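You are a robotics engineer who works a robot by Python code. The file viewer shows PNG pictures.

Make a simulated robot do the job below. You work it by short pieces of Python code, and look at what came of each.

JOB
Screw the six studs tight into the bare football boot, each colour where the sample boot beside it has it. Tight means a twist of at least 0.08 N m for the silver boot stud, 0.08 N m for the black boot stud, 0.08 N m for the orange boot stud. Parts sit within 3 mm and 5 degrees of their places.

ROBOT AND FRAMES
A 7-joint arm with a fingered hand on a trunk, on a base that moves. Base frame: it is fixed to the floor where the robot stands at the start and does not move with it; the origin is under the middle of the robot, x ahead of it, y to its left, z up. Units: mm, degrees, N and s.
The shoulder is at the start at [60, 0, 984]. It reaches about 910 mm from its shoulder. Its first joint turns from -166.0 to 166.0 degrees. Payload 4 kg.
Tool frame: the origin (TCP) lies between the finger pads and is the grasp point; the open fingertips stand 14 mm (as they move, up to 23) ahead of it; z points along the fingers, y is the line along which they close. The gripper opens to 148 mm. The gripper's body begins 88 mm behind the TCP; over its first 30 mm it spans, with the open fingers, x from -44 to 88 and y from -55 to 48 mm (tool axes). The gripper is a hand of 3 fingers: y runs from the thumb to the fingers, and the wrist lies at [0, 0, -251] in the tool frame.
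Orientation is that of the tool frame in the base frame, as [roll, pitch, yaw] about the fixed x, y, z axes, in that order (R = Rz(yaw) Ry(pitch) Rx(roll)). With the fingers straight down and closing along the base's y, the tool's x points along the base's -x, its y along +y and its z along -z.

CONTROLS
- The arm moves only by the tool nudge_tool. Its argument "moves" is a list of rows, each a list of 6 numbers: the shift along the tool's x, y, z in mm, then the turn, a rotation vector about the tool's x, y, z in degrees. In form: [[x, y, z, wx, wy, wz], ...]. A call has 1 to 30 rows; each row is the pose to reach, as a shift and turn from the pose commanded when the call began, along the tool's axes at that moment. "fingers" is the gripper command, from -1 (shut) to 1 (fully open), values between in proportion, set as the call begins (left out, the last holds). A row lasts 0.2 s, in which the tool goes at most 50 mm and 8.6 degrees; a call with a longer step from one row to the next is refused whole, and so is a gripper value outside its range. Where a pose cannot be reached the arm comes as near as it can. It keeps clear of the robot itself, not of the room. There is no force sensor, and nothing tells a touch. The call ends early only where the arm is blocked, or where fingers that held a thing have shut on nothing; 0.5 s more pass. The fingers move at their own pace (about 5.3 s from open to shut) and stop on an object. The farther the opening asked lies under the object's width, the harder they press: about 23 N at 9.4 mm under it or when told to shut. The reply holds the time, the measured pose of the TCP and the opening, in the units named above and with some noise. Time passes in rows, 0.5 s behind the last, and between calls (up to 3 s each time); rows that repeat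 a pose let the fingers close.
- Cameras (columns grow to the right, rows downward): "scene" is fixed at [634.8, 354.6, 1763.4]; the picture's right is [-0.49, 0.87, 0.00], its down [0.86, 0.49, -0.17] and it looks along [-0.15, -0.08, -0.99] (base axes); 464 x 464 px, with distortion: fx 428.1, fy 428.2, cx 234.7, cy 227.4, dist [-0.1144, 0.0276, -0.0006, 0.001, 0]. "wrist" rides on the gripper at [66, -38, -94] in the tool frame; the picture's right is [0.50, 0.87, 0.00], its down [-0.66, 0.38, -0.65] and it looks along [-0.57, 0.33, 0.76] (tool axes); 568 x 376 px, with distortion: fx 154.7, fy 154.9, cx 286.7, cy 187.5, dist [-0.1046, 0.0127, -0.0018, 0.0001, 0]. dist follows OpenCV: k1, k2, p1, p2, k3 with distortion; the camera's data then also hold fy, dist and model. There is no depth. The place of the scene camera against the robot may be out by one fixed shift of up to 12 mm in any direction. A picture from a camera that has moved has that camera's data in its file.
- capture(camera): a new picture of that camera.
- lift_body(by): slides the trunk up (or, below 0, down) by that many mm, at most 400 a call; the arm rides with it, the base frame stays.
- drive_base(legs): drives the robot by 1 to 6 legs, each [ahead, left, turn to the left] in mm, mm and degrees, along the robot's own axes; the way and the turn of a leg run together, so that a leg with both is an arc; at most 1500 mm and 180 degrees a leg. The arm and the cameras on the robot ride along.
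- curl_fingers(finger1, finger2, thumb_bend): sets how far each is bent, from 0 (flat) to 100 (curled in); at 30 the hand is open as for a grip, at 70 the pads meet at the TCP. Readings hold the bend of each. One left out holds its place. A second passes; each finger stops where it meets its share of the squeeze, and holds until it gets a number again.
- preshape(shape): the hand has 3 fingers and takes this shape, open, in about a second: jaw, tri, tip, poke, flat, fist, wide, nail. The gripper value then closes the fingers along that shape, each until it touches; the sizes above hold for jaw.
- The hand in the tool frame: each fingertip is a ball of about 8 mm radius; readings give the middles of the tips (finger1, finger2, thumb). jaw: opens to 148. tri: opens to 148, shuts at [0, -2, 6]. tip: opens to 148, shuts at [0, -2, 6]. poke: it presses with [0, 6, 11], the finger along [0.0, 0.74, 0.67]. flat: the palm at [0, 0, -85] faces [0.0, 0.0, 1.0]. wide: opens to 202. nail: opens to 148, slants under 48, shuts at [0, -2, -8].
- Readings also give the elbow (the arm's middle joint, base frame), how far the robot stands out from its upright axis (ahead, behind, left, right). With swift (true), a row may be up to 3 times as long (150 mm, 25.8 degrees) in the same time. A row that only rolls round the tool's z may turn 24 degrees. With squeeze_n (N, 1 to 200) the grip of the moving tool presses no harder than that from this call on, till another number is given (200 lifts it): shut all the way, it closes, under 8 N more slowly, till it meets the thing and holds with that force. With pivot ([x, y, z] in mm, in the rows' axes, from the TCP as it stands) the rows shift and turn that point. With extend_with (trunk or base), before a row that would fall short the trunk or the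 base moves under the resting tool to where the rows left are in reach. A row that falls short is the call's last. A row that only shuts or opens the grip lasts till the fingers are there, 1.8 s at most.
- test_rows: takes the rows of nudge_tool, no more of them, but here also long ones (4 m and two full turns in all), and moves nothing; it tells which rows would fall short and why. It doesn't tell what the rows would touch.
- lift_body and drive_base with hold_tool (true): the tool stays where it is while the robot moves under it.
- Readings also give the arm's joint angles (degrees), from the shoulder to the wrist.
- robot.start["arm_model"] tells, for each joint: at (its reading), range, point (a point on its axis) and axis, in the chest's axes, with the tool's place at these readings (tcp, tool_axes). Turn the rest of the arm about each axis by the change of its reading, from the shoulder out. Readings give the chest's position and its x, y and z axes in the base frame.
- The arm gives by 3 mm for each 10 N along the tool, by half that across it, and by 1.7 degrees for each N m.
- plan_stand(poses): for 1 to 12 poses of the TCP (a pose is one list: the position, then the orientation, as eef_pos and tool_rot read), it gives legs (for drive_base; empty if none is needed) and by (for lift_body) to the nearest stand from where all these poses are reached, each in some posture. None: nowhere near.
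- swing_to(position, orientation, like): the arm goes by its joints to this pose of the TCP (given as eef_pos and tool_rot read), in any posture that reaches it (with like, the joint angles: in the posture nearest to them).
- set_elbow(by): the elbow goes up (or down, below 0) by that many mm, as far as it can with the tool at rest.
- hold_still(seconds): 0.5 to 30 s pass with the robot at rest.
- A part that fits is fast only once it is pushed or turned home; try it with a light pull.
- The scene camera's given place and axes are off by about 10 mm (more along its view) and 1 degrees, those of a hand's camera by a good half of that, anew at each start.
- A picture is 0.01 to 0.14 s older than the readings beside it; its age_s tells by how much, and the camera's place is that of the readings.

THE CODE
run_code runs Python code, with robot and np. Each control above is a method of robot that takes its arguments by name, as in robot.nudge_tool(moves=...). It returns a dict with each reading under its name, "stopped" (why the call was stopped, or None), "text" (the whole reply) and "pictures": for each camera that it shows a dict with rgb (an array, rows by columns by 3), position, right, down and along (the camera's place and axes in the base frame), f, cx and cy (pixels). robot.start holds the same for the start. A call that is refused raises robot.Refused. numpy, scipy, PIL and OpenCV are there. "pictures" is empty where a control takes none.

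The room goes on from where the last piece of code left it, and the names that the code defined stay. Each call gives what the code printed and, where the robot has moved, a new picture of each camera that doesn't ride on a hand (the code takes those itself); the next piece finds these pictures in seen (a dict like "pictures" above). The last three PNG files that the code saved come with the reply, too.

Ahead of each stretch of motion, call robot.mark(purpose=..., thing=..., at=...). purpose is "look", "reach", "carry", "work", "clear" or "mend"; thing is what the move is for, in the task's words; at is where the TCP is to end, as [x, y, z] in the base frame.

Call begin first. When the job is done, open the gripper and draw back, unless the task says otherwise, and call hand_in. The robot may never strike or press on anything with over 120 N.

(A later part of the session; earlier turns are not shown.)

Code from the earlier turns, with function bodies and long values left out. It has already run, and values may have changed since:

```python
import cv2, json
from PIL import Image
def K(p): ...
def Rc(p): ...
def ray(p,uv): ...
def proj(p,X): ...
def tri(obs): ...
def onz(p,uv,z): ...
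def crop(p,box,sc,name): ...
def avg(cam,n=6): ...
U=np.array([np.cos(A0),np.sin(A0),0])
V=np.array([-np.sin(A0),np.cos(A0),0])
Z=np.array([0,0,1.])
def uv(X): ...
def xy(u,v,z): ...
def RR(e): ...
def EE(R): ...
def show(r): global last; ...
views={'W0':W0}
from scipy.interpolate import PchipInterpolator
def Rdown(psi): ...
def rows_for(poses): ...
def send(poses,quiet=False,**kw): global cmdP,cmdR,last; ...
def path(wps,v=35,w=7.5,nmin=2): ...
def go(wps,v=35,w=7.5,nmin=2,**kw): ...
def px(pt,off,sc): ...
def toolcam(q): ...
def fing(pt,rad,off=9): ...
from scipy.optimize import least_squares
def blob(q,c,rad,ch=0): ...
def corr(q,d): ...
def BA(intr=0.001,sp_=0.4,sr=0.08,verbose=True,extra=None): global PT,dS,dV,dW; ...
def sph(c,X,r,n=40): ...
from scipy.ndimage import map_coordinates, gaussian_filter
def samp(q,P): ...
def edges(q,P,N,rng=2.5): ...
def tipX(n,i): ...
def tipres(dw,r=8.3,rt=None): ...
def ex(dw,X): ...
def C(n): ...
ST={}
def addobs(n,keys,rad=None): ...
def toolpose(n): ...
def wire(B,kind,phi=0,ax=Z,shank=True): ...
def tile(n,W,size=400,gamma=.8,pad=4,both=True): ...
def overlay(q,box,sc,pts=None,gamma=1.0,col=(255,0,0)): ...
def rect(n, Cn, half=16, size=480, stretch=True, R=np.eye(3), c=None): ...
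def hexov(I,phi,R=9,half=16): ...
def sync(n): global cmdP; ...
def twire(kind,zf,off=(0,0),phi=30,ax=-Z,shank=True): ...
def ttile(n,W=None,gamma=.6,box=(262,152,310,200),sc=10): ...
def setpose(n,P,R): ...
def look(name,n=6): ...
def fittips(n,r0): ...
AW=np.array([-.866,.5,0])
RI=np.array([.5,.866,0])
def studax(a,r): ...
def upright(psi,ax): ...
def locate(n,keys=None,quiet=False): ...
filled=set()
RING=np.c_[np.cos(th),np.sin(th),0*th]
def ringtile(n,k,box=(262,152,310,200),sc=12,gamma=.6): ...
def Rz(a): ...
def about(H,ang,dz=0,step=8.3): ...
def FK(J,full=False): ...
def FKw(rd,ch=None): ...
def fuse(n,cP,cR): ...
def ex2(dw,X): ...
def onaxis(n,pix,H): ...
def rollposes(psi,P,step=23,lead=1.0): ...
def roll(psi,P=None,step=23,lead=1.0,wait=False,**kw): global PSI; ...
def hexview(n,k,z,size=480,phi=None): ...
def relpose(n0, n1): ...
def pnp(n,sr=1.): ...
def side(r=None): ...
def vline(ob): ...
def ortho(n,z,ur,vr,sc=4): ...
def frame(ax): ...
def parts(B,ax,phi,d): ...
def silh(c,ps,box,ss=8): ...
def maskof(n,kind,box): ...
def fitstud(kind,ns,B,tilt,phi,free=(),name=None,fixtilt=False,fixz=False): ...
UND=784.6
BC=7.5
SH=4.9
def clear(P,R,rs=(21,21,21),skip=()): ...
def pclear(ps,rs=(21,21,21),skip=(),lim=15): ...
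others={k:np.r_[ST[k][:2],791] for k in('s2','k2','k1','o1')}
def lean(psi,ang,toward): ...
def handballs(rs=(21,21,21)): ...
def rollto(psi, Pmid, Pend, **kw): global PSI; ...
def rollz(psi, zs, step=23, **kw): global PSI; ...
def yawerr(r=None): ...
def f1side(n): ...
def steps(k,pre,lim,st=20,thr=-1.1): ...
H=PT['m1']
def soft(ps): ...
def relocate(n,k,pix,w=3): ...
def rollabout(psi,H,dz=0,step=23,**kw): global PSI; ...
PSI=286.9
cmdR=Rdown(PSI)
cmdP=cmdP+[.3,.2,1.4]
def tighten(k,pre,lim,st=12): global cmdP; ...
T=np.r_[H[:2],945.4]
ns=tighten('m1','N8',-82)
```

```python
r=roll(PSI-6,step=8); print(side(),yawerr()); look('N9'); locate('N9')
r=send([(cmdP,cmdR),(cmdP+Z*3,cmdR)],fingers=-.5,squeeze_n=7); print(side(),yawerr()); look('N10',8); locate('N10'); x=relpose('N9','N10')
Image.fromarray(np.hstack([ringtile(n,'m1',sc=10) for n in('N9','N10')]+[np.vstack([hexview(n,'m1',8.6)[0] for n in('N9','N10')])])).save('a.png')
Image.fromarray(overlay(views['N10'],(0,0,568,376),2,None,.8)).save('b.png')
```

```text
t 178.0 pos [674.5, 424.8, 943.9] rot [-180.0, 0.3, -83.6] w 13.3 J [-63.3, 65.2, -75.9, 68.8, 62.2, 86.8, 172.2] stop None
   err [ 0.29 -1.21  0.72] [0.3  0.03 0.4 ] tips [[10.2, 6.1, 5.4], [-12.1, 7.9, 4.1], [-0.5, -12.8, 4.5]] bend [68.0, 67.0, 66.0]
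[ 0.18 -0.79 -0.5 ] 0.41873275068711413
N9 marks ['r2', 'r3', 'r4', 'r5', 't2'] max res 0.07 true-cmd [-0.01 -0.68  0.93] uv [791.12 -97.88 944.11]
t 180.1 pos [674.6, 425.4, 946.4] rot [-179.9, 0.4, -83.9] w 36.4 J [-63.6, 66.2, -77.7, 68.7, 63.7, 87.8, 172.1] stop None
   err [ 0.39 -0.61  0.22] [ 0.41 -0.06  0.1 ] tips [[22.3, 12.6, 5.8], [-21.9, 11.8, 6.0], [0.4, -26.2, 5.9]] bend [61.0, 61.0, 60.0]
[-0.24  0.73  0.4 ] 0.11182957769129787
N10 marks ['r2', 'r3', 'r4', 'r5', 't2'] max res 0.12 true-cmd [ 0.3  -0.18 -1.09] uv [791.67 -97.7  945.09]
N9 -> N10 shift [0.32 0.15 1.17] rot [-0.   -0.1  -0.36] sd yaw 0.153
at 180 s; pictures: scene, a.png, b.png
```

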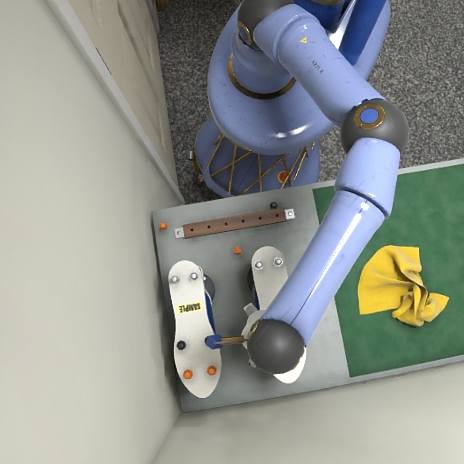

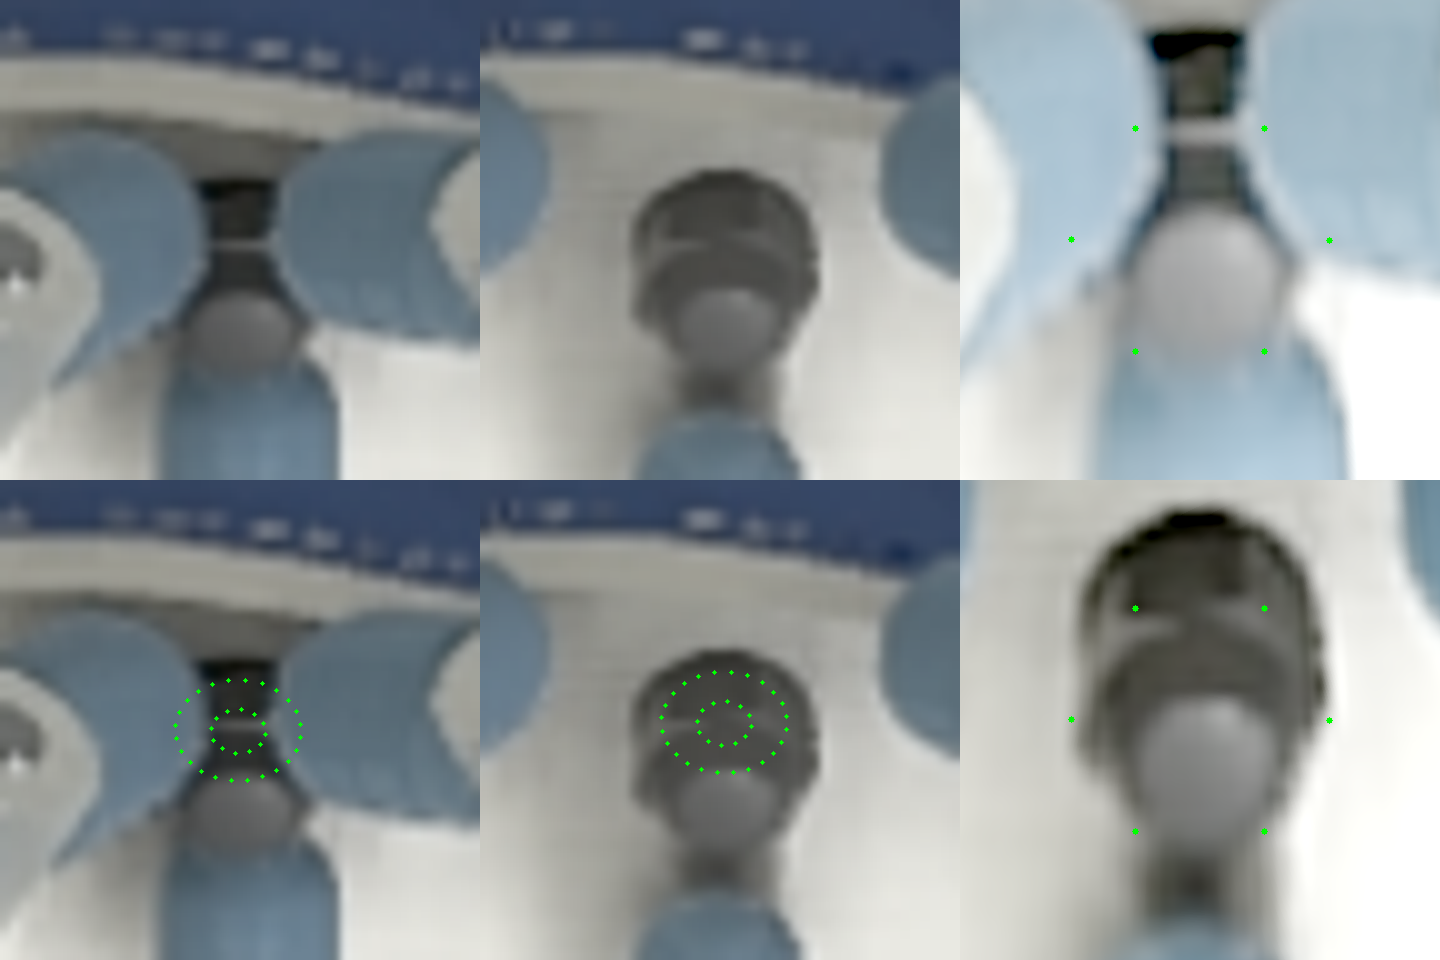

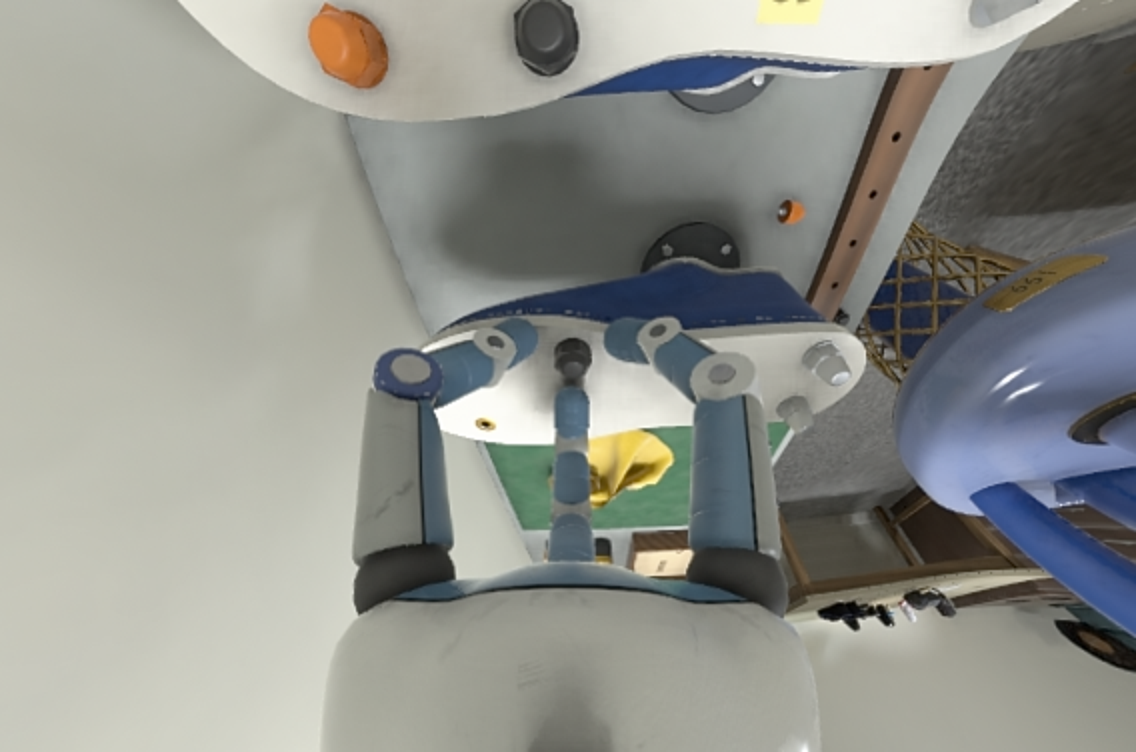

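```python
r=roll(-14,np.r_[H[:2],945.7],step=20,lead=.5,fingers=-.66); look('N11'); locate('N11')
r=send([(cmdP-Z*.5,cmdR)]*3+[(cmdP-Z*1.5,cmdR),(cmdP-Z*2.2,cmdR)],fingers=-1,squeeze_n=23); print(side(),yawerr())
ns=tighten('m1','N12',-64)
r=send([(cmdP,cmdR),(cmdP+Z*3,cmdR)],fingers=-.5,squeeze_n=7); print(side(),yawerr()); look('N13',8); locate('N13'); x=relpose(ns[-1],'N13')
Image.fromarray(np.hstack([ringtile(n,'m1',sc=10) for n in(ns[-1],'N13')]+[np.vstack([hexview(n,'m1',8.6)[0] for n in('N11','N13')])])).save('a.png')
```

```text
t 181.6 pos [674.7, 424.1, 945.6] rot [-179.9, -0.1, -13.8] w 24.8 J [-61.6, 60.4, -67.7, 68.9, 54.4, 82.5, 105.3] stop None
   err [ 0.49 -1.91 -0.1 ] [ 0.07 -0.12  0.2 ] tips [[17.3, 10.6, 5.7], [-17.3, 10.6, 5.8], [0.2, -20.7, 6.6]] bend [63.0, 63.0, 63.0]
N11 marks ['r4', 't2'] max res 0.06 true-cmd [-0.28 -1.44 -1.95] uv [790.43 -98.31 943.75]
t 183.9 pos [673.9, 425.4, 944.2] rot [180.0, 0.0, -13.9] w 13.7 J [-61.4, 60.6, -67.6, 68.5, 54.4, 82.6, 105.5] stop None
   err [-0.31 -0.61  0.7 ] [-0.   0.   0.1] tips [[11.1, 7.8, 4.6], [-11.2, 6.8, 5.1], [0.8, -13.3, 5.1]] bend [68.0, 67.0, 66.0]
[ 1.2  -0.29  0.8 ] 0.0412779274255232
t 184.9 pos [673.7, 425.7, 944.7] rot [-179.9, 0.2, -26.0] w 14.2 J [-61.9, 62.0, -70.1, 68.3, 56.7, 84.1, 116.8] stop None
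   err [-0.51 -0.31  1.52] [ 0.18  0.14 -0.  ] tips [[11.7, 4.8, 4.8], [-10.3, 9.2, 4.5], [0.8, -13.3, 5.1]] bend [68.0, 68.0, 66.0]
  >> N12_-26 side [-1.69 -2.82  0.8 ] yawerr -0.06 e [-0.38 -0.72  1.38]
t 187.0 pos [674.1, 425.8, 946.4] rot [180.0, 0.1, -26.1] w 35.2 J [-61.9, 61.9, -70.1, 68.3, 56.7, 84.0, 116.8] stop None
   err [-0.11 -0.21  0.22] [ 0.04  0.09 -0.1 ] tips [[20.7, 11.6, 5.6], [-20.9, 12.6, 6.1], [0.4, -25.1, 5.8]] bend [62.0, 61.0, 60.0]
[-0.3  -0.46  0.4 ] -0.11108476908850029
N13 marks ['r1', 't2'] max res 0.09 true-cmd [ 0.02 -0.73 -1.75] uv [791.11 -97.94 944.43]
N12_-26 -> N13 shift [ 0.77 -0.46  0.51] rot [-0.    0.   -0.26] sd yaw 0.278
at 187 s; pictures: scene, a.png
```

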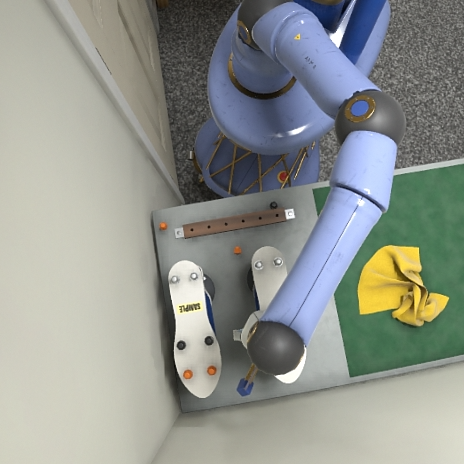

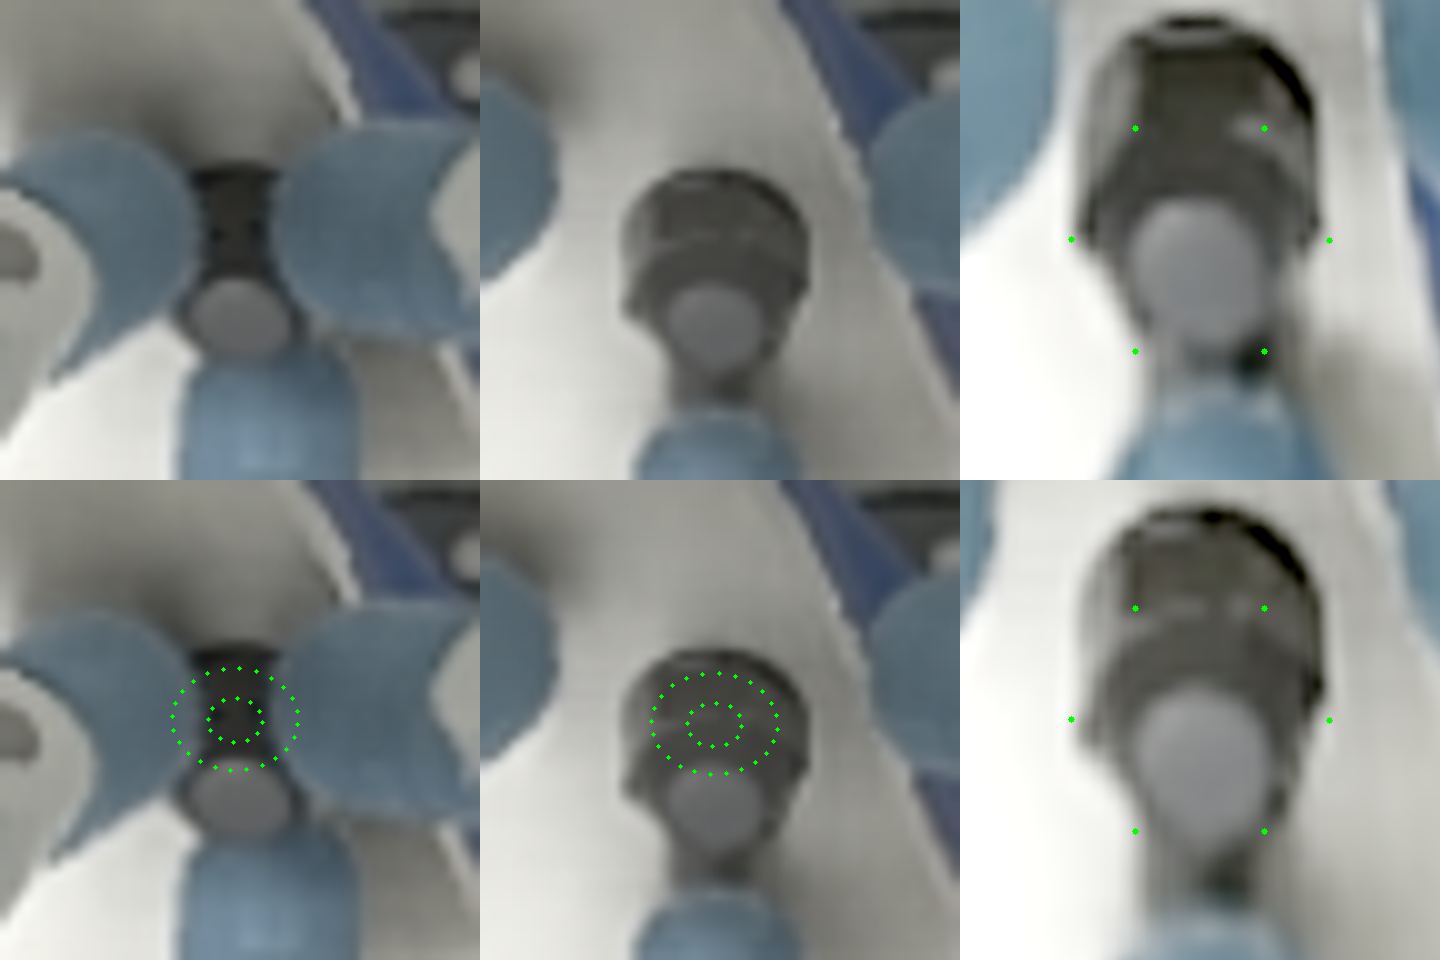

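```python
others['m1']=PT['m1']+Z*5
ims=[]
for n in('M9','I8','J4','L10','W2'):
    ims.append(np.vstack([rect(n,np.r_[ST['k1'][:2],z],size=320,R=Rz(39.3-90)) for z in(UND+8.6,UND+12,791.25)]))
I=np.hstack(ims)
for i in range(5):
    for j in range(3): cv2.drawMarker(I,(160+320*i,160+320*j),(0,255,0),0,10)
Image.fromarray(I).save('a.png')
```

```text
at 187 s; pictures: a.png
```

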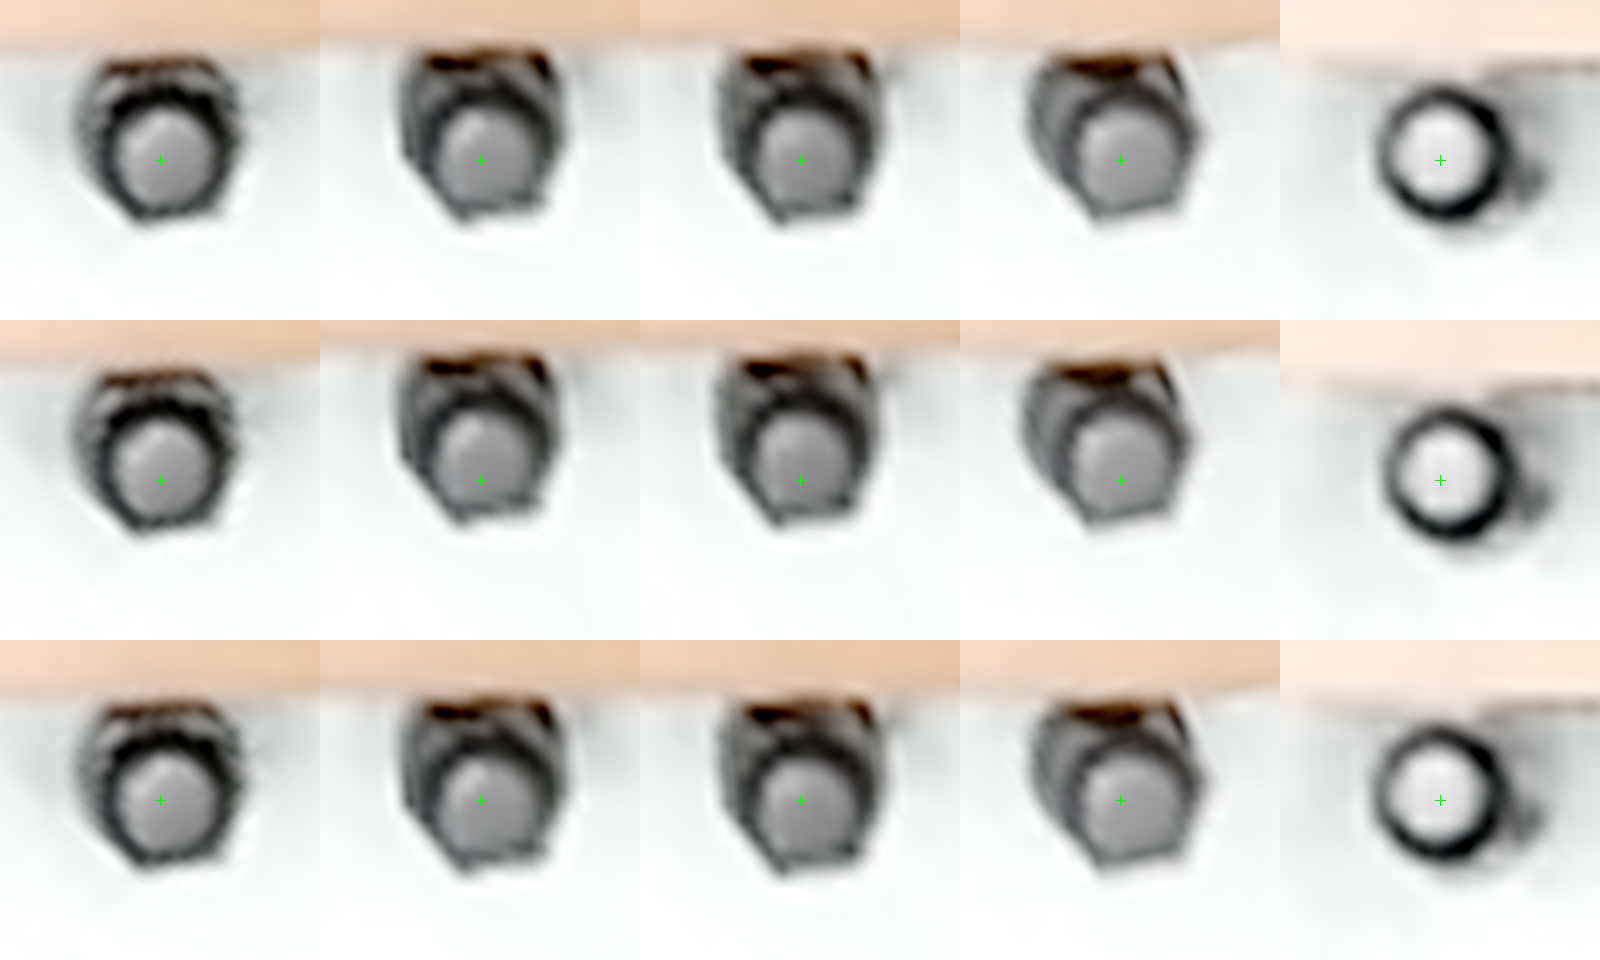

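```python
kB=xy(523.0,-27.2,UND); others['k1']=kB+Z*6; kphi=49.3
Rg=Rdown(190.5); PP=-AW*8.9+Z*BC; G=np.r_[kB[:2],791.8]-Rg@PP
print(clear(G,Rg,(22.5,48,22.5)),clear(G,Rg,(18,48,18)))
def path2(wps,v=35,w=21):
    # waypoints (P, psi) with the hand upright; for use with swift rows
    Ps=[cmdP]+[np.array(p,float) for p,_ in wps]; A=[PSI]+[a for _,a in wps]
    d=[max(np.linalg.norm(Ps[i+1]-Ps[i])/v,abs(A[i+1]-A[i])/w,1e-3) for i in range(len(wps))]; T=np.r_[0,np.cumsum(d)]
    f=PchipInterpolator(T,np.array([np.r_[uv(p),a] for p,a in zip(Ps,A)])); n=int(np.ceil(T[-1]*1.15))
    while True:
        s=np.arange(n+1)/n; Y=f(T[-1]*(0.45*s+0.55*(3*s**2-2*s**3))); D=np.diff(Y,axis=0)
        if np.linalg.norm(D[:,:3],axis=1).max()<48 and abs(D[:,3]).max()<23: return [(xy(*y[:3]),Rdown(y[3])) for y in Y[1:]]
        n+=1
wps=[(cmdP+Z*28,PSI+4),(xy(720,-40,990),60),(xy(600,-8,975),140),(xy(540,-22,900),180),(G+Z*50,190),(G+Z*24,190.5)]
ps=soft(path2(wps,w=17)); cl=pclear(ps,(26,26,26)); print(len(ps),cl,robot.test_rows(moves=rows_for(ps))['text'])
robot.mark(purpose='reach',thing='black boot stud',at=G.tolist())
if min(cl.values())>2.5:
    r=send(ps,swift=True,fingers=-.61); PSI=190.5
    r=robot.curl_fingers(finger2=48); show(r); print(r['fingertips'],uv(r['elbow']))
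    look('P0'); locate('P0')
    Image.fromarray(tile('P0',wire(kB,'k',kphi),480,.6)).save('a.png')
    Image.fromarray(overlay(views['P0'],(130,20,430,260),4,None,.8)).save('b.png')
```

```text
{'side': 234.8, 'back': 353.4, 'table': 3.9, 'rack': 4.8, 'sample': 167.9, 'boot': 42.4, 'k1': 0.5, 'o1': 201.8, 'o2': 86.9, 'h1': 89.5, 'sm0': 206.6, 'sm1': 174.9, 'h2': 76.8, 'm1': 210.0} {'side': 236.9, 'back': 353.4, 'table': 3.9, 'rack': 2.6, 'sample': 167.9, 'boot': 42.4, 'k1': -3.6, 'o1': 203.7, 'o2': 86.9, 'h1': 89.5, 'sm0': 206.6, 'sm1': 174.9, 'h2': 76.8, 'm1': 210.0}
20 {'boot': 7.7, 'k1': 14.8, 'm1': 9.0} would fall short: row 13, 14, 15, 16, 17, 18, 19, 20 (row 13: joint 6, 7 at its end (1 is at the shoulder); short by 8.0 mm and 81.0 degrees; another posture of the arm reaches the last pose; with extend_with the robot looks for a place from which the rows are in reach)
fingertips at the last pose, as now bent (base frame): [[405.0, 324.0, 818.0], [447.0, 332.0, 817.0], [433.0, 292.0, 817.0]]
t 191.3 pos [428.0, 316.7, 825.7] rot [179.9, -0.3, -169.9] w 28.2 J [-64.5, 24.4, -32.2, 137.9, 32.5, 24.6, -95.2] stop None
   err [-0.71  0.71  2.4 ] [ 0.04  0.31 -0.4 ] tips [[18.8, 11.2, 6.0], [-18.8, 11.5, 5.4], [0.3, -22.0, 6.3]] bend [62.0, 63.0, 63.0]
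t 192.6 pos [428.1, 316.9, 825.8] rot [179.9, -0.3, -169.9] w 23.5 J [-64.5, 24.4, -32.2, 137.9, 32.4, 24.6, -95.2] stop None
[[18.8, 11.2, 6.0], [-29.3, 16.3, 6.9], [0.3, -22.0, 6.3]] [ 387.31   48.18 1354.2 ]
P0 marks ['r1', 'r2', 'r3', 'r6'] max res 0.06 true-cmd [-1.15  0.4   1.93] uv [531.26 -25.98 825.23]
at 193 s; pictures: scene, a.png, b.png
```

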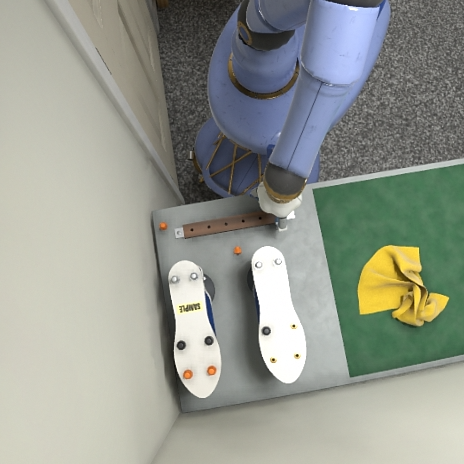

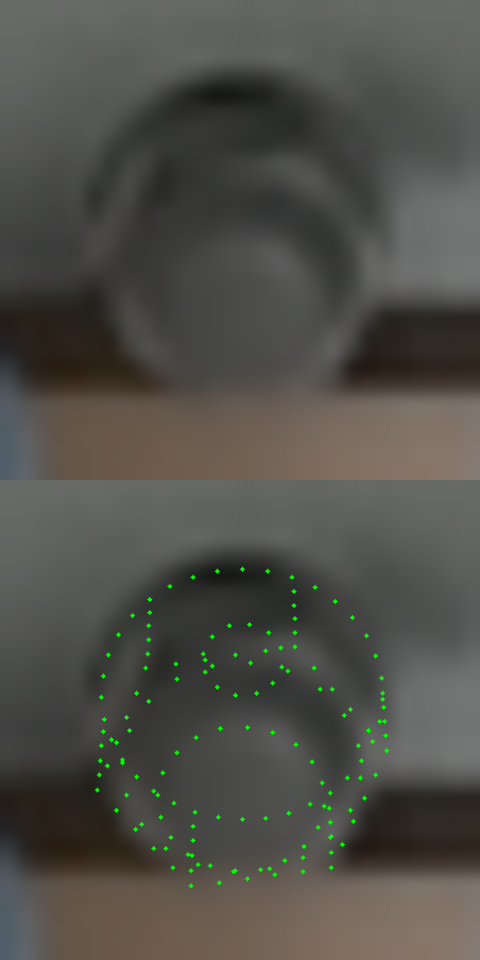

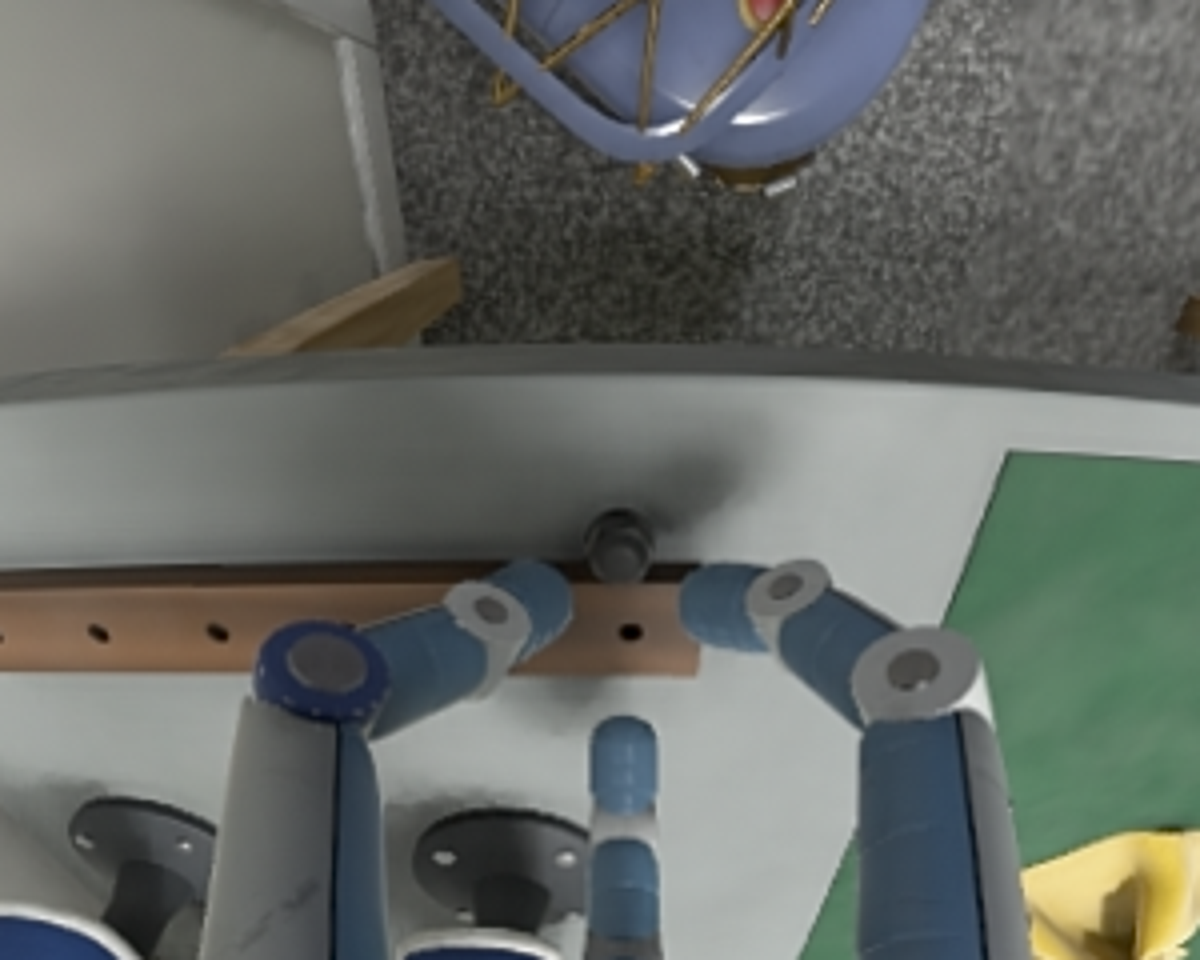

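```python
look('P1'); locate('P1'); sync('P1'); kB=kB-U*.4-V*.2; G=np.r_[kB[:2],791.9]-Rg@PP
r=go([(G+Z*9,Rg)],v=8)
print(np.linalg.norm(last['fingertips'][1][:2]))
if np.linalg.norm(last['fingertips'][1][:2])>42:
    r=go([(G,Rg)],v=5)
look('P2'); locate('P2')
Image.fromarray(np.hstack([tile('P2',wire(kB,'k',kphi),480,.6),tile('P2',wire(kB,'k',kphi),480,.6,pad=25)])).save('a.png')
```

```text
P1 marks ['r1', 'r2', 'r3', 'r6'] max res 0.06 true-cmd [-1.16  0.4   1.94] uv [531.25 -25.97 825.24]
sync [-1.16  0.4   1.94] [ 0.13  0.23 -0.38]
t 193.7 pos [428.8, 315.8, 806.6] rot [179.9, -0.3, -169.9] w 23.5 J [-60.4, 27.3, -27.8, 137.7, 36.0, 21.7, -98.7] stop None
   err [ 0.27  0.22 -1.8 ] [ 0.04  0.31 -0.4 ] tips [[18.8, 11.2, 6.0], [-41.0, 22.6, 6.0], [0.3, -22.0, 6.3]] bend [62.0, 49.0, 63.0]
46.816236499744406
t 194.6 pos [428.2, 317.7, 796.2] rot [179.9, -0.3, -169.8] w 23.5 J [-58.4, 28.7, -25.4, 137.7, 37.8, 20.0, -100.2] stop None
   err [-0.33  2.12 -3.2 ] [ 0.04  0.31 -0.3 ] tips [[18.8, 11.2, 6.0], [-42.5, 23.4, 5.8], [0.3, -22.0, 6.3]] bend [62.0, 48.0, 63.0]
P2 marks ['r1', 'r2', 'r3', 'r6'] max res 0.07 true-cmd [-0.22  0.74 -1.34] uv [531.8  -26.5  798.06]
at 195 s; pictures: scene, a.png
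```

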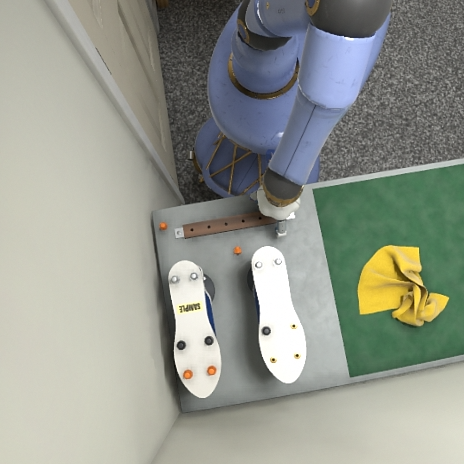

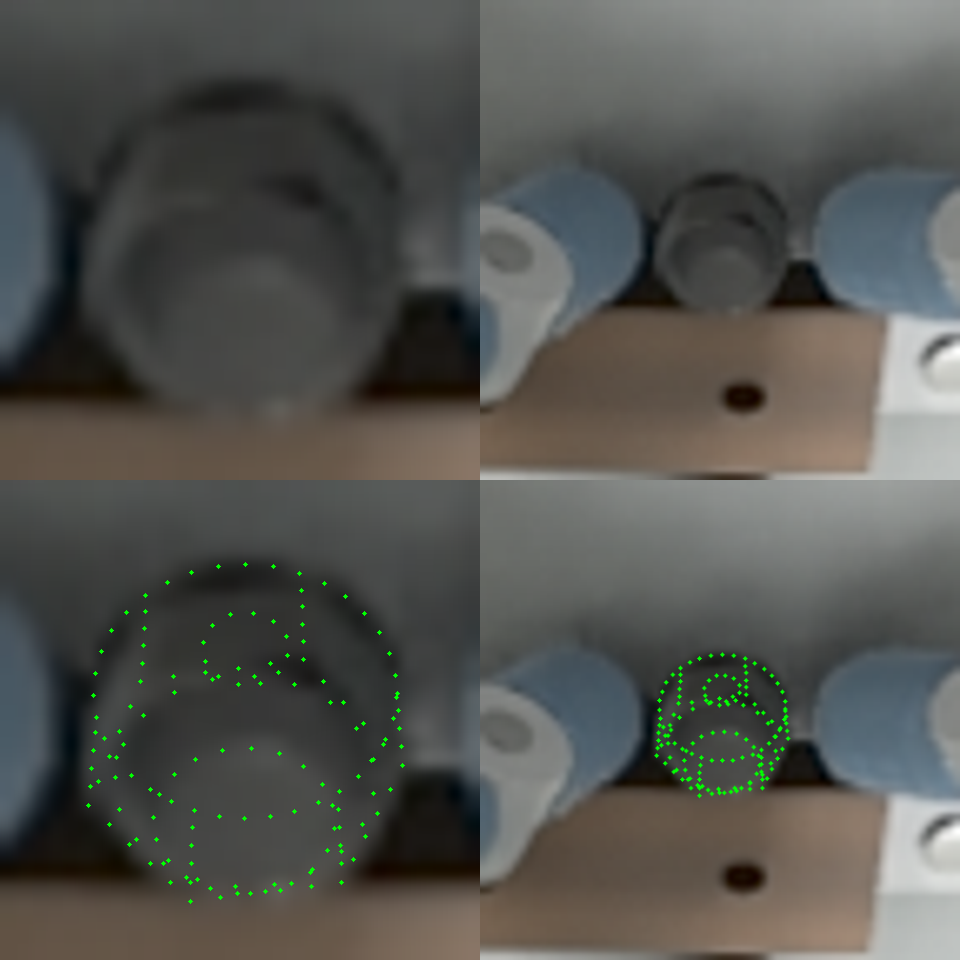

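```python
sync('P2'); G[2]=798.9
r=send([(G,Rg)],squeeze_n=3); look('P3'); locate('P3')
r=robot.curl_fingers(finger1=69,thumb_bend=69); show(r); print(r['fingertips'],r['bend'],side())
look('P4'); locate('P4')
Image.fromarray(np.hstack([tile(n,wire(kB,'k',kphi),480,.6,pad=12) for n in('P3','P4')])).save('a.png')
```

```text
sync [-0.22  0.74 -1.34] [ 0.13  0.28 -0.35]
t 195.2 pos [429.4, 316.9, 798.7] rot [179.8, -0.3, -169.9] w 23.5 J [-58.3, 28.5, -25.6, 137.8, 37.5, 20.2, -100.3] stop None
   err [ 0.87  1.32 -0.2 ] [ 0.14  0.33 -0.4 ] tips [[18.8, 11.2, 6.0], [-42.5, 23.4, 5.8], [0.3, -22.0, 6.3]] bend [62.0, 48.0, 63.0]
P3 marks ['r1', 'r2', 'r3', 'r6'] max res 0.08 true-cmd [ 0.56 -0.35  0.32] uv [531.71 -27.84 799.22]
t 196.4 pos [429.4, 316.8, 798.7] rot [179.9, -0.3, -169.9] w 16.9 J [-58.3, 28.5, -25.7, 137.8, 37.5, 20.2, -100.3] stop None
[[16.7, 9.9, 5.9], [-42.5, 23.4, 5.8], [0.6, -17.0, 5.3]] [64.0, 48.0, 66.0] [0.22 0.99 0.6 ]
P4 marks ['r1', 'r2', 'r3', 'r6'] max res 0.08 true-cmd [ 0.6  -0.38  0.35] uv [531.72 -27.89 799.25]
at 196 s; pictures: scene, a.png
```

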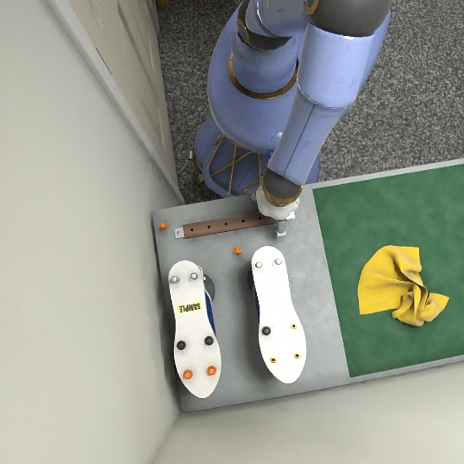

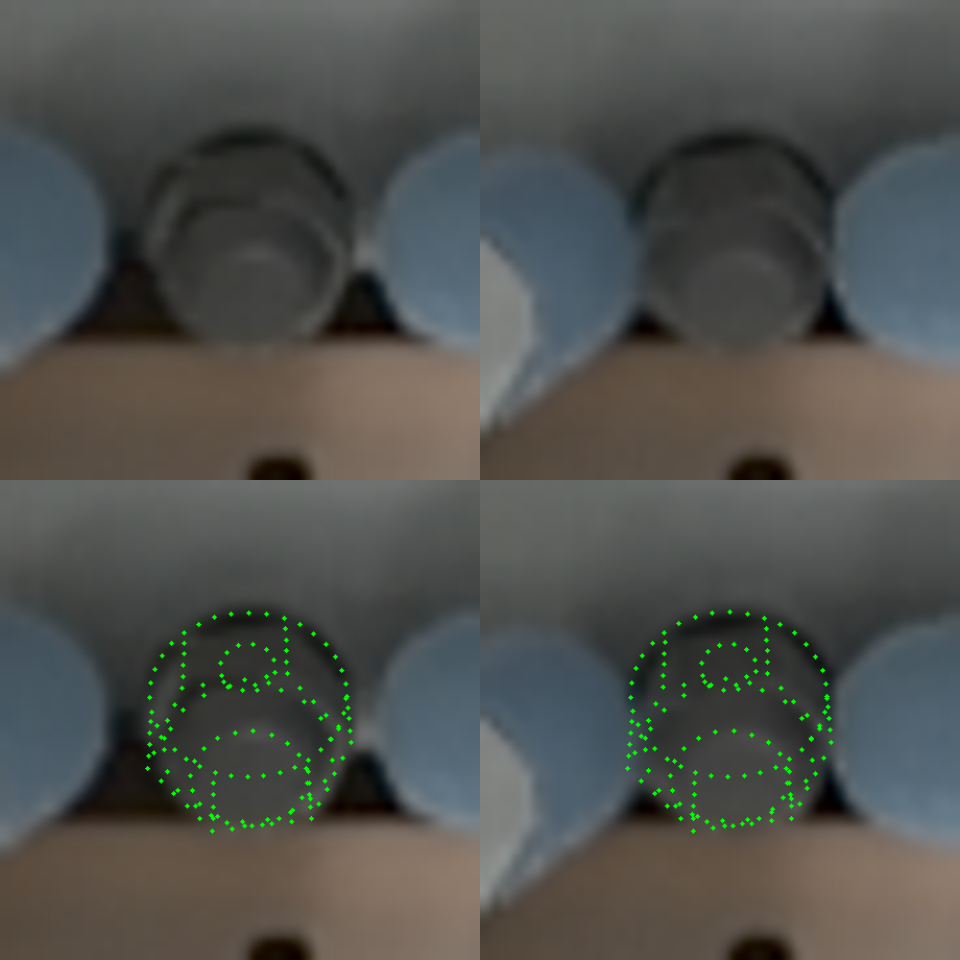

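```python
look('P5'); locate('P5'); P,R=toolpose('P5'); tip=R.T@(kB-Z*SH-P); ax=R.T@Z; tphi=PSI-kphi
H=PT['m2']; Ri=Rdown(272); Pi=H+Z*10-Ri@tip; others.pop('k1')
robot.mark(purpose='carry',thing='black boot stud',at=(Pi-Z*12).tolist())
r=send([(cmdP+Z*z-U*z*.1,Rg) for z in(3,9,17,25)]); print(side()); look('P6'); locate('P6')
BX=(256,140,316,200)
Image.fromarray(np.hstack([ttile(n,wire(tip+ax*SH,'k',tphi,ax),box=BX,sc=8) for n in('P4','P5','P6')])).save('a.png')
```

```text
P5 marks ['r1', 'r2', 'r3', 'r6'] max res 0.08 true-cmd [ 0.59 -0.38  0.35] uv [531.71 -27.88 799.25]
t 197.6 pos [427.2, 313.7, 823.3] rot [179.8, -0.3, -169.9] w 16.1 J [-63.0, 24.2, -31.0, 138.4, 32.0, 23.9, -95.3] stop None
   err [ 0.6 -0.3 -0.6] [ 0.14  0.33 -0.4 ] tips [[16.7, 9.9, 5.9], [-42.5, 23.4, 5.8], [-0.3, -15.1, 6.9]] bend [63.0, 48.0, 68.0]
[ 0.22  0.99 -0.3 ]
P6 marks ['r1', 'r2', 'r3'] max res 0.07 true-cmd [ 0.76 -0.95 -0.48] uv [528.99 -28.43 823.42]
at 198 s; pictures: scene, a.png
```

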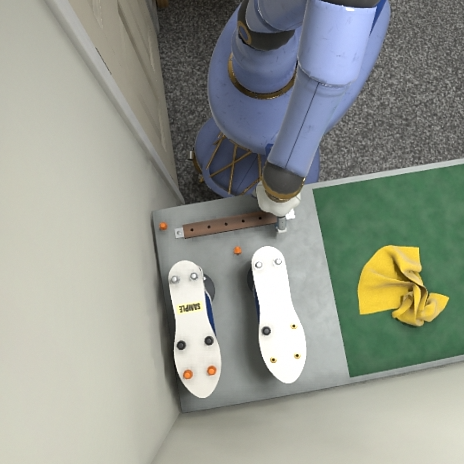

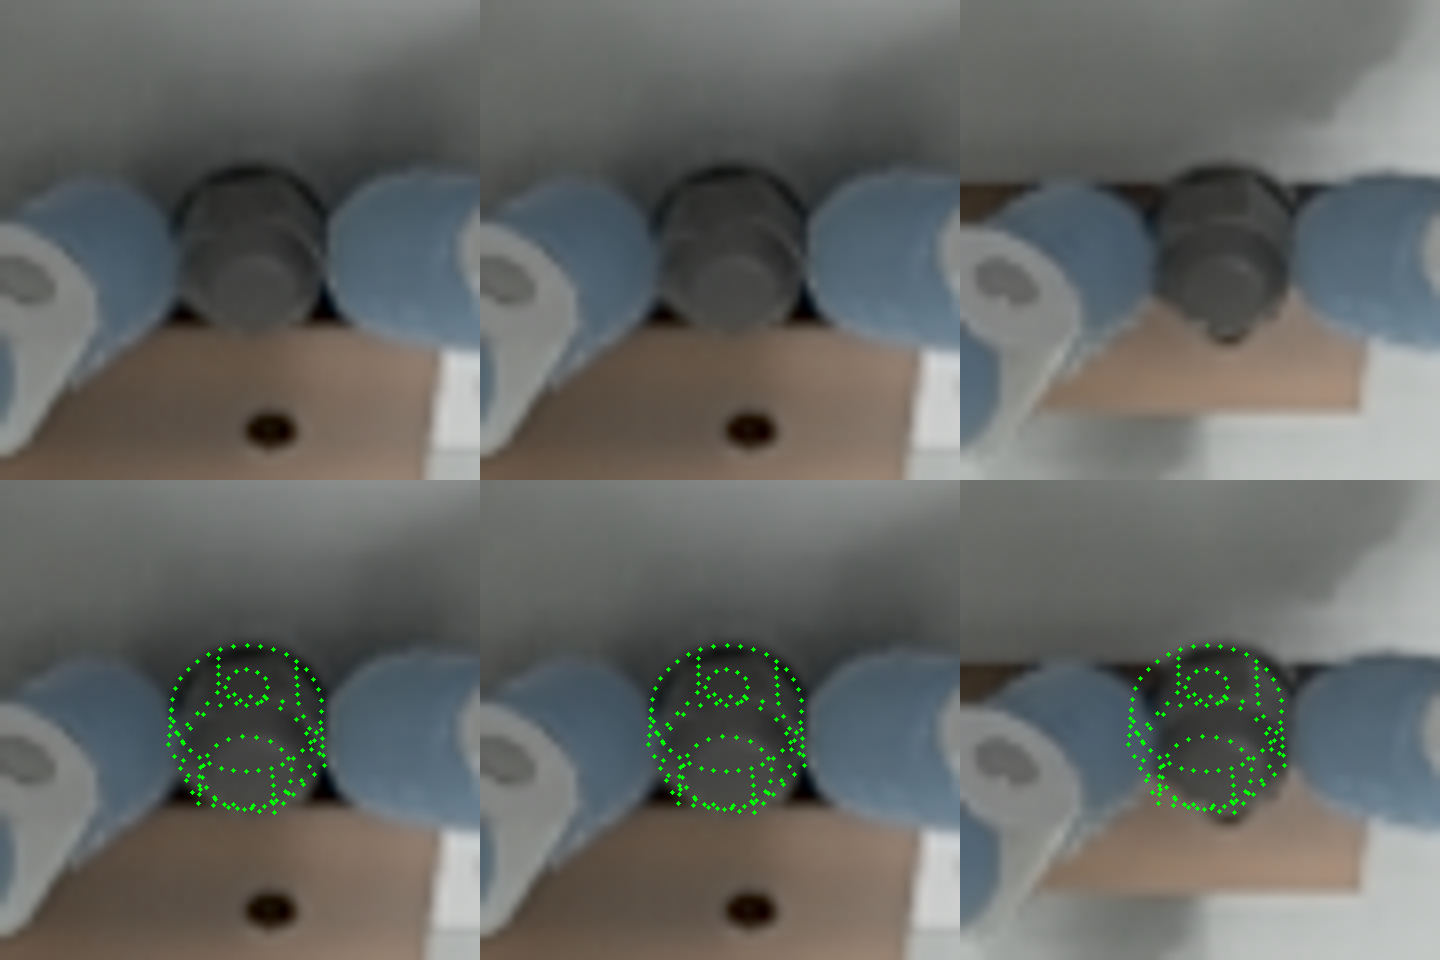

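```python
tip=tip+RI*1.5; Pi=H+Z*12-Ri@tip
wps=[(xy(530,-22,900),Rdown(205)),(xy(575,-15,978),Rdown(228)),(xy(720,-28,990),Rdown(258)),(Pi+Z*8,Rdown(270)),(Pi,Ri)]
ps=soft(path(wps,v=30)); cl=pclear(ps,(18,48,18)); print(len(ps),cl)
if min(cl.values(),default=9)>3:
    r=send(ps); PSI=272.; look('P7'); locate('P7'); print(uv(last['elbow']),side())
    Image.fromarray(np.hstack([ttile('P7',wire(tip+ax*SH,'k',tphi,ax),box=BX,sc=8),ringtile('P7','m2',box=BX,sc=8)])).save('a.png')
```

```text
18 {}
t 201.4 pos [638.7, 474.8, 959.7] rot [180.0, 0.0, -88.2] w 16.1 J [-50.8, 44.4, -26.8, 68.4, 19.4, 71.5, -156.9] stop None
   err [ 2.29 -1.32 -1.1 ] [ 0.  -0.  -0.2] tips [[16.7, 9.9, 5.9], [-42.5, 23.4, 5.8], [-0.3, -15.1, 6.9]] bend [63.0, 48.0, 68.0]
P7 marks ['r3', 'r4'] max res 0.09 true-cmd [ 2.52 -1.85 -0.67] uv [794.82 -37.67 960.13]
[ 484.75   28.13 1281.  ] [ 0.22  0.99 -0.3 ]
at 201 s; pictures: scene, a.png
```

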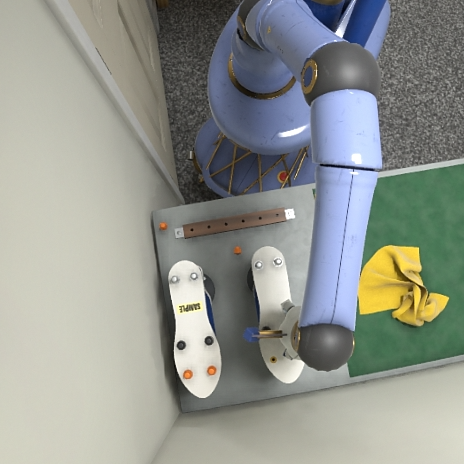

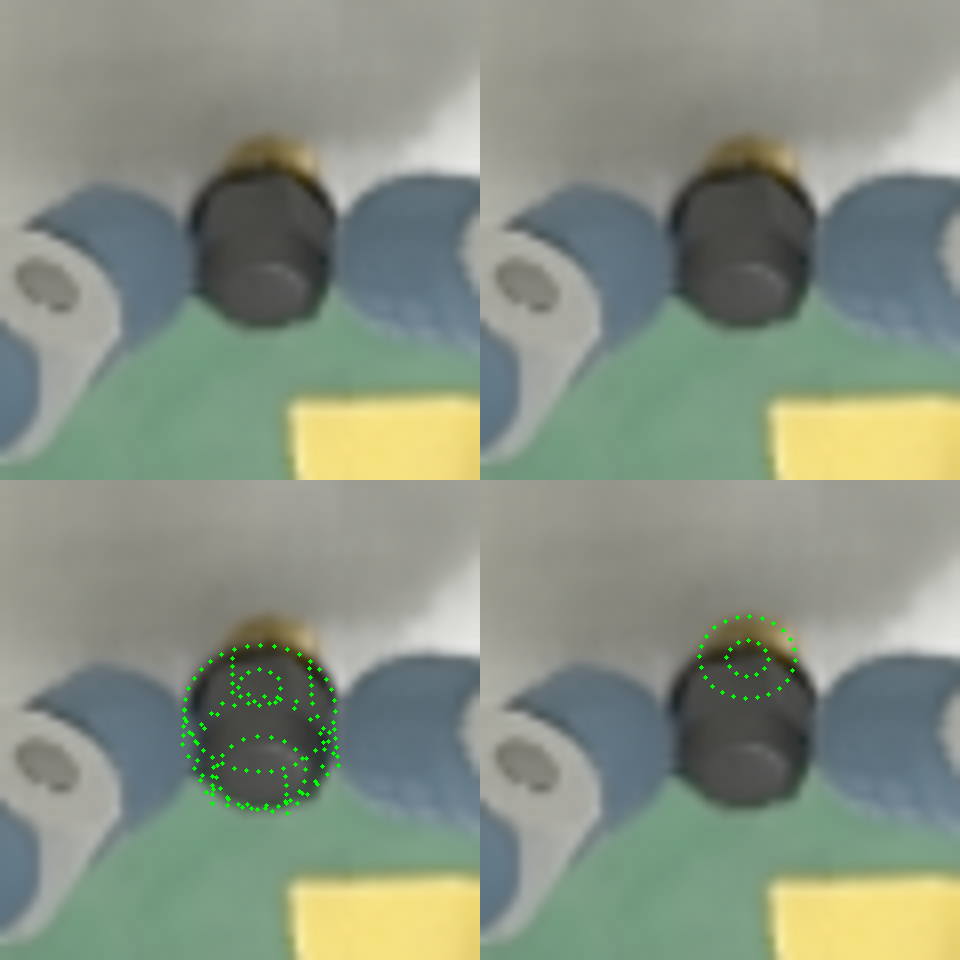

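```python
def locate(n,keys=None,quiet=False):
    dV.pop(n,None); c=C(n); q=views[n]; ob={}
    for k in keys or [k for k in PT if k[0] in 'rhmt' and k not in filled]:
        cc=(PT[k]-c['position'])@Rc(c)
        if cc[2]<20 or np.hypot(cc[0],cc[1])/cc[2]>1.9: continue
        p0=proj(c,PT[k])[0]
        if not(14<p0[0]<554 and 14<p0[1]<362): continue
        rr=(2.8 if k[0]=='r' else 6); rp=np.linalg.norm(proj(c,PT[k]+rr*RING)-p0,axis=1).max()
        col=samp(q,proj(c,PT[k]+(rr+3.2)*RING))
        if k[0]=='r':
            if not (col[:,0]>col[:,2]*1.2).all(): continue
            with np.errstate(all='ignore'):
                try: b=blob(q,p0,rp+1.2,0)
                except Exception: continue
        else:
            ra=col[:,0]/col[:,2]
            if not (col.min()>60 and ra.min()>.97 and ra.max()<1.2): continue
            b=p0.copy(); Pn=proj(c,PT[k]+6.1*RING)-p0; N=np.roll(Pn,-1,0)-np.roll(Pn,1,0); N=np.c_[N[:,1],-N[:,0]]; N/=np.linalg.norm(N,axis=1)[:,None]; N*=np.sign((N*Pn).sum(1))[:,None]
            s=np.arange(-2,2.01,.1)
            for _ in range(3):
                G_=(b+Pn)[:,None]+N[:,None]*s[None,:,None]; I=samp(q,G_); g=gaussian_filter(I[...,2]/(I[...,0]+10),(0,4),order=(0,1),mode='nearest'); d=s[g.argmax(1)]
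                b=b+least_squares(lambda x:N@x[:2]+x[2]-d,np.zeros(3),loss='soft_l1',f_scale=.3).x[:2]
        if np.linalg.norm(b-p0)<4.5: ob[k]=b
    q['ob']=ob
    if not ob: print(n,'no marks'); return toolpose(n)[0]-q['cmd'][0]
    ks=list(ob)
    def f(d): return np.r_[(proj(corr(corr(q,d),dW),np.array([PT[k] for k in ks]))-np.array([ob[k] for k in ks])).ravel()/.15,d[:3]/1.2,d[3:]/.08]
    s=least_squares(f,np.zeros(6),loss='soft_l1',f_scale=2); dV[n]=s.x
    P,R=toolpose(n); e=P-q['cmd'][0]
    if not quiet: print(n,'marks',ks,'max res %.2f'%(abs(s.fun[:-6]).max()*.15),'true-cmd',e,'uv',uv(P))
    return e
for n in('I6','L9','N3'): filled_=set(filled); filled-={'m1','m2'}; locate(n); filled=filled_
filled.add('m2'); tip=tip+RI*.2
look('P8'); locate('P8'); sync('P8')
r=go([(H+Z*2.5-Ri@tip,Ri)],v=4); look('P9'); e=locate('P9'); sync('P9')
r=go([(H-Z*2.2-Ri@tip,Ri)],v=2); look('P10'); locate('P10'); P,R=toolpose('P10'); print('tip rel',P+R@tip-H)
Image.fromarray(np.hstack([ringtile('P9','m2',box=BX,sc=8),ttile('P10',wire(tip+ax*SH,'k',tphi,ax),box=BX,sc=8),ringtile('P10','m2',box=BX,sc=8)])).save('a.png')
```

```text
I6 marks ['m1', 'm2', 'r1', 'r2', 'r3', 'r4', 'r5', 'r6', 't1', 't2'] max res 0.12 true-cmd [0.1  0.15 0.28] uv [665.55 -91.57 945.28]
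L9 marks ['m1', 'm2', 'r2', 'r3', 'r4', 'r5', 'r6', 't1', 't2'] max res 0.18 true-cmd [ 0.23 -0.07 -0.25] uv [665.04 -53.47 945.05]
N3 marks ['r2', 'r3', 'r4', 'r5', 't1'] max res 0.16 true-cmd [ 0.61 -0.32 -0.02] uv [792.88 -97.91 958.09]
P8 marks ['r3', 'r4', 't1', 't2'] max res 0.10 true-cmd [ 2.82 -2.   -0.74] uv [794.96 -37.99 960.05]
sync [ 2.82 -2.   -0.74] [ 0.    0.03 -0.28]
t 202.3 pos [635.6, 475.8, 950.7] rot [180.0, 0.0, -88.2] w 16.1 J [-51.1, 44.6, -26.5, 69.6, 19.4, 70.0, -156.6] stop None
   err [-0.97 -0.42 -0.6 ] [-0.   0.  -0.2] tips [[16.7, 9.9, 5.9], [-42.5, 23.4, 5.8], [-0.3, -15.1, 6.9]] bend [63.0, 48.0, 68.0]
P9 marks ['r3', 'r4', 't1', 't2'] max res 0.09 true-cmd [-0.26 -0.39 -0.32] uv [793.79 -34.81 950.98]
sync [-0.26 -0.39 -0.32] [ 0.01 -0.03 -0.39]
t 203.2 pos [636.2, 477.0, 946.6] rot [-179.9, 0.0, -88.2] w 16.1 J [-51.2, 44.7, -26.3, 70.1, 19.4, 69.4, -156.6] stop None
   err [-0.37  0.78  0.  ] [ 0.  -0.1 -0.2] tips [[18.1, 9.9, 6.0], [-42.5, 23.4, 5.8], [-0.3, -15.1, 6.9]] bend [63.0, 48.0, 68.0]
P10 marks ['r3', 'r4', 't1', 't2'] max res 0.08 true-cmd [-0.76  0.35  0.54] uv [793.87 -33.92 947.14]
tip rel [-0.8   0.35 -1.66]
at 203 s; pictures: scene, a.png
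```

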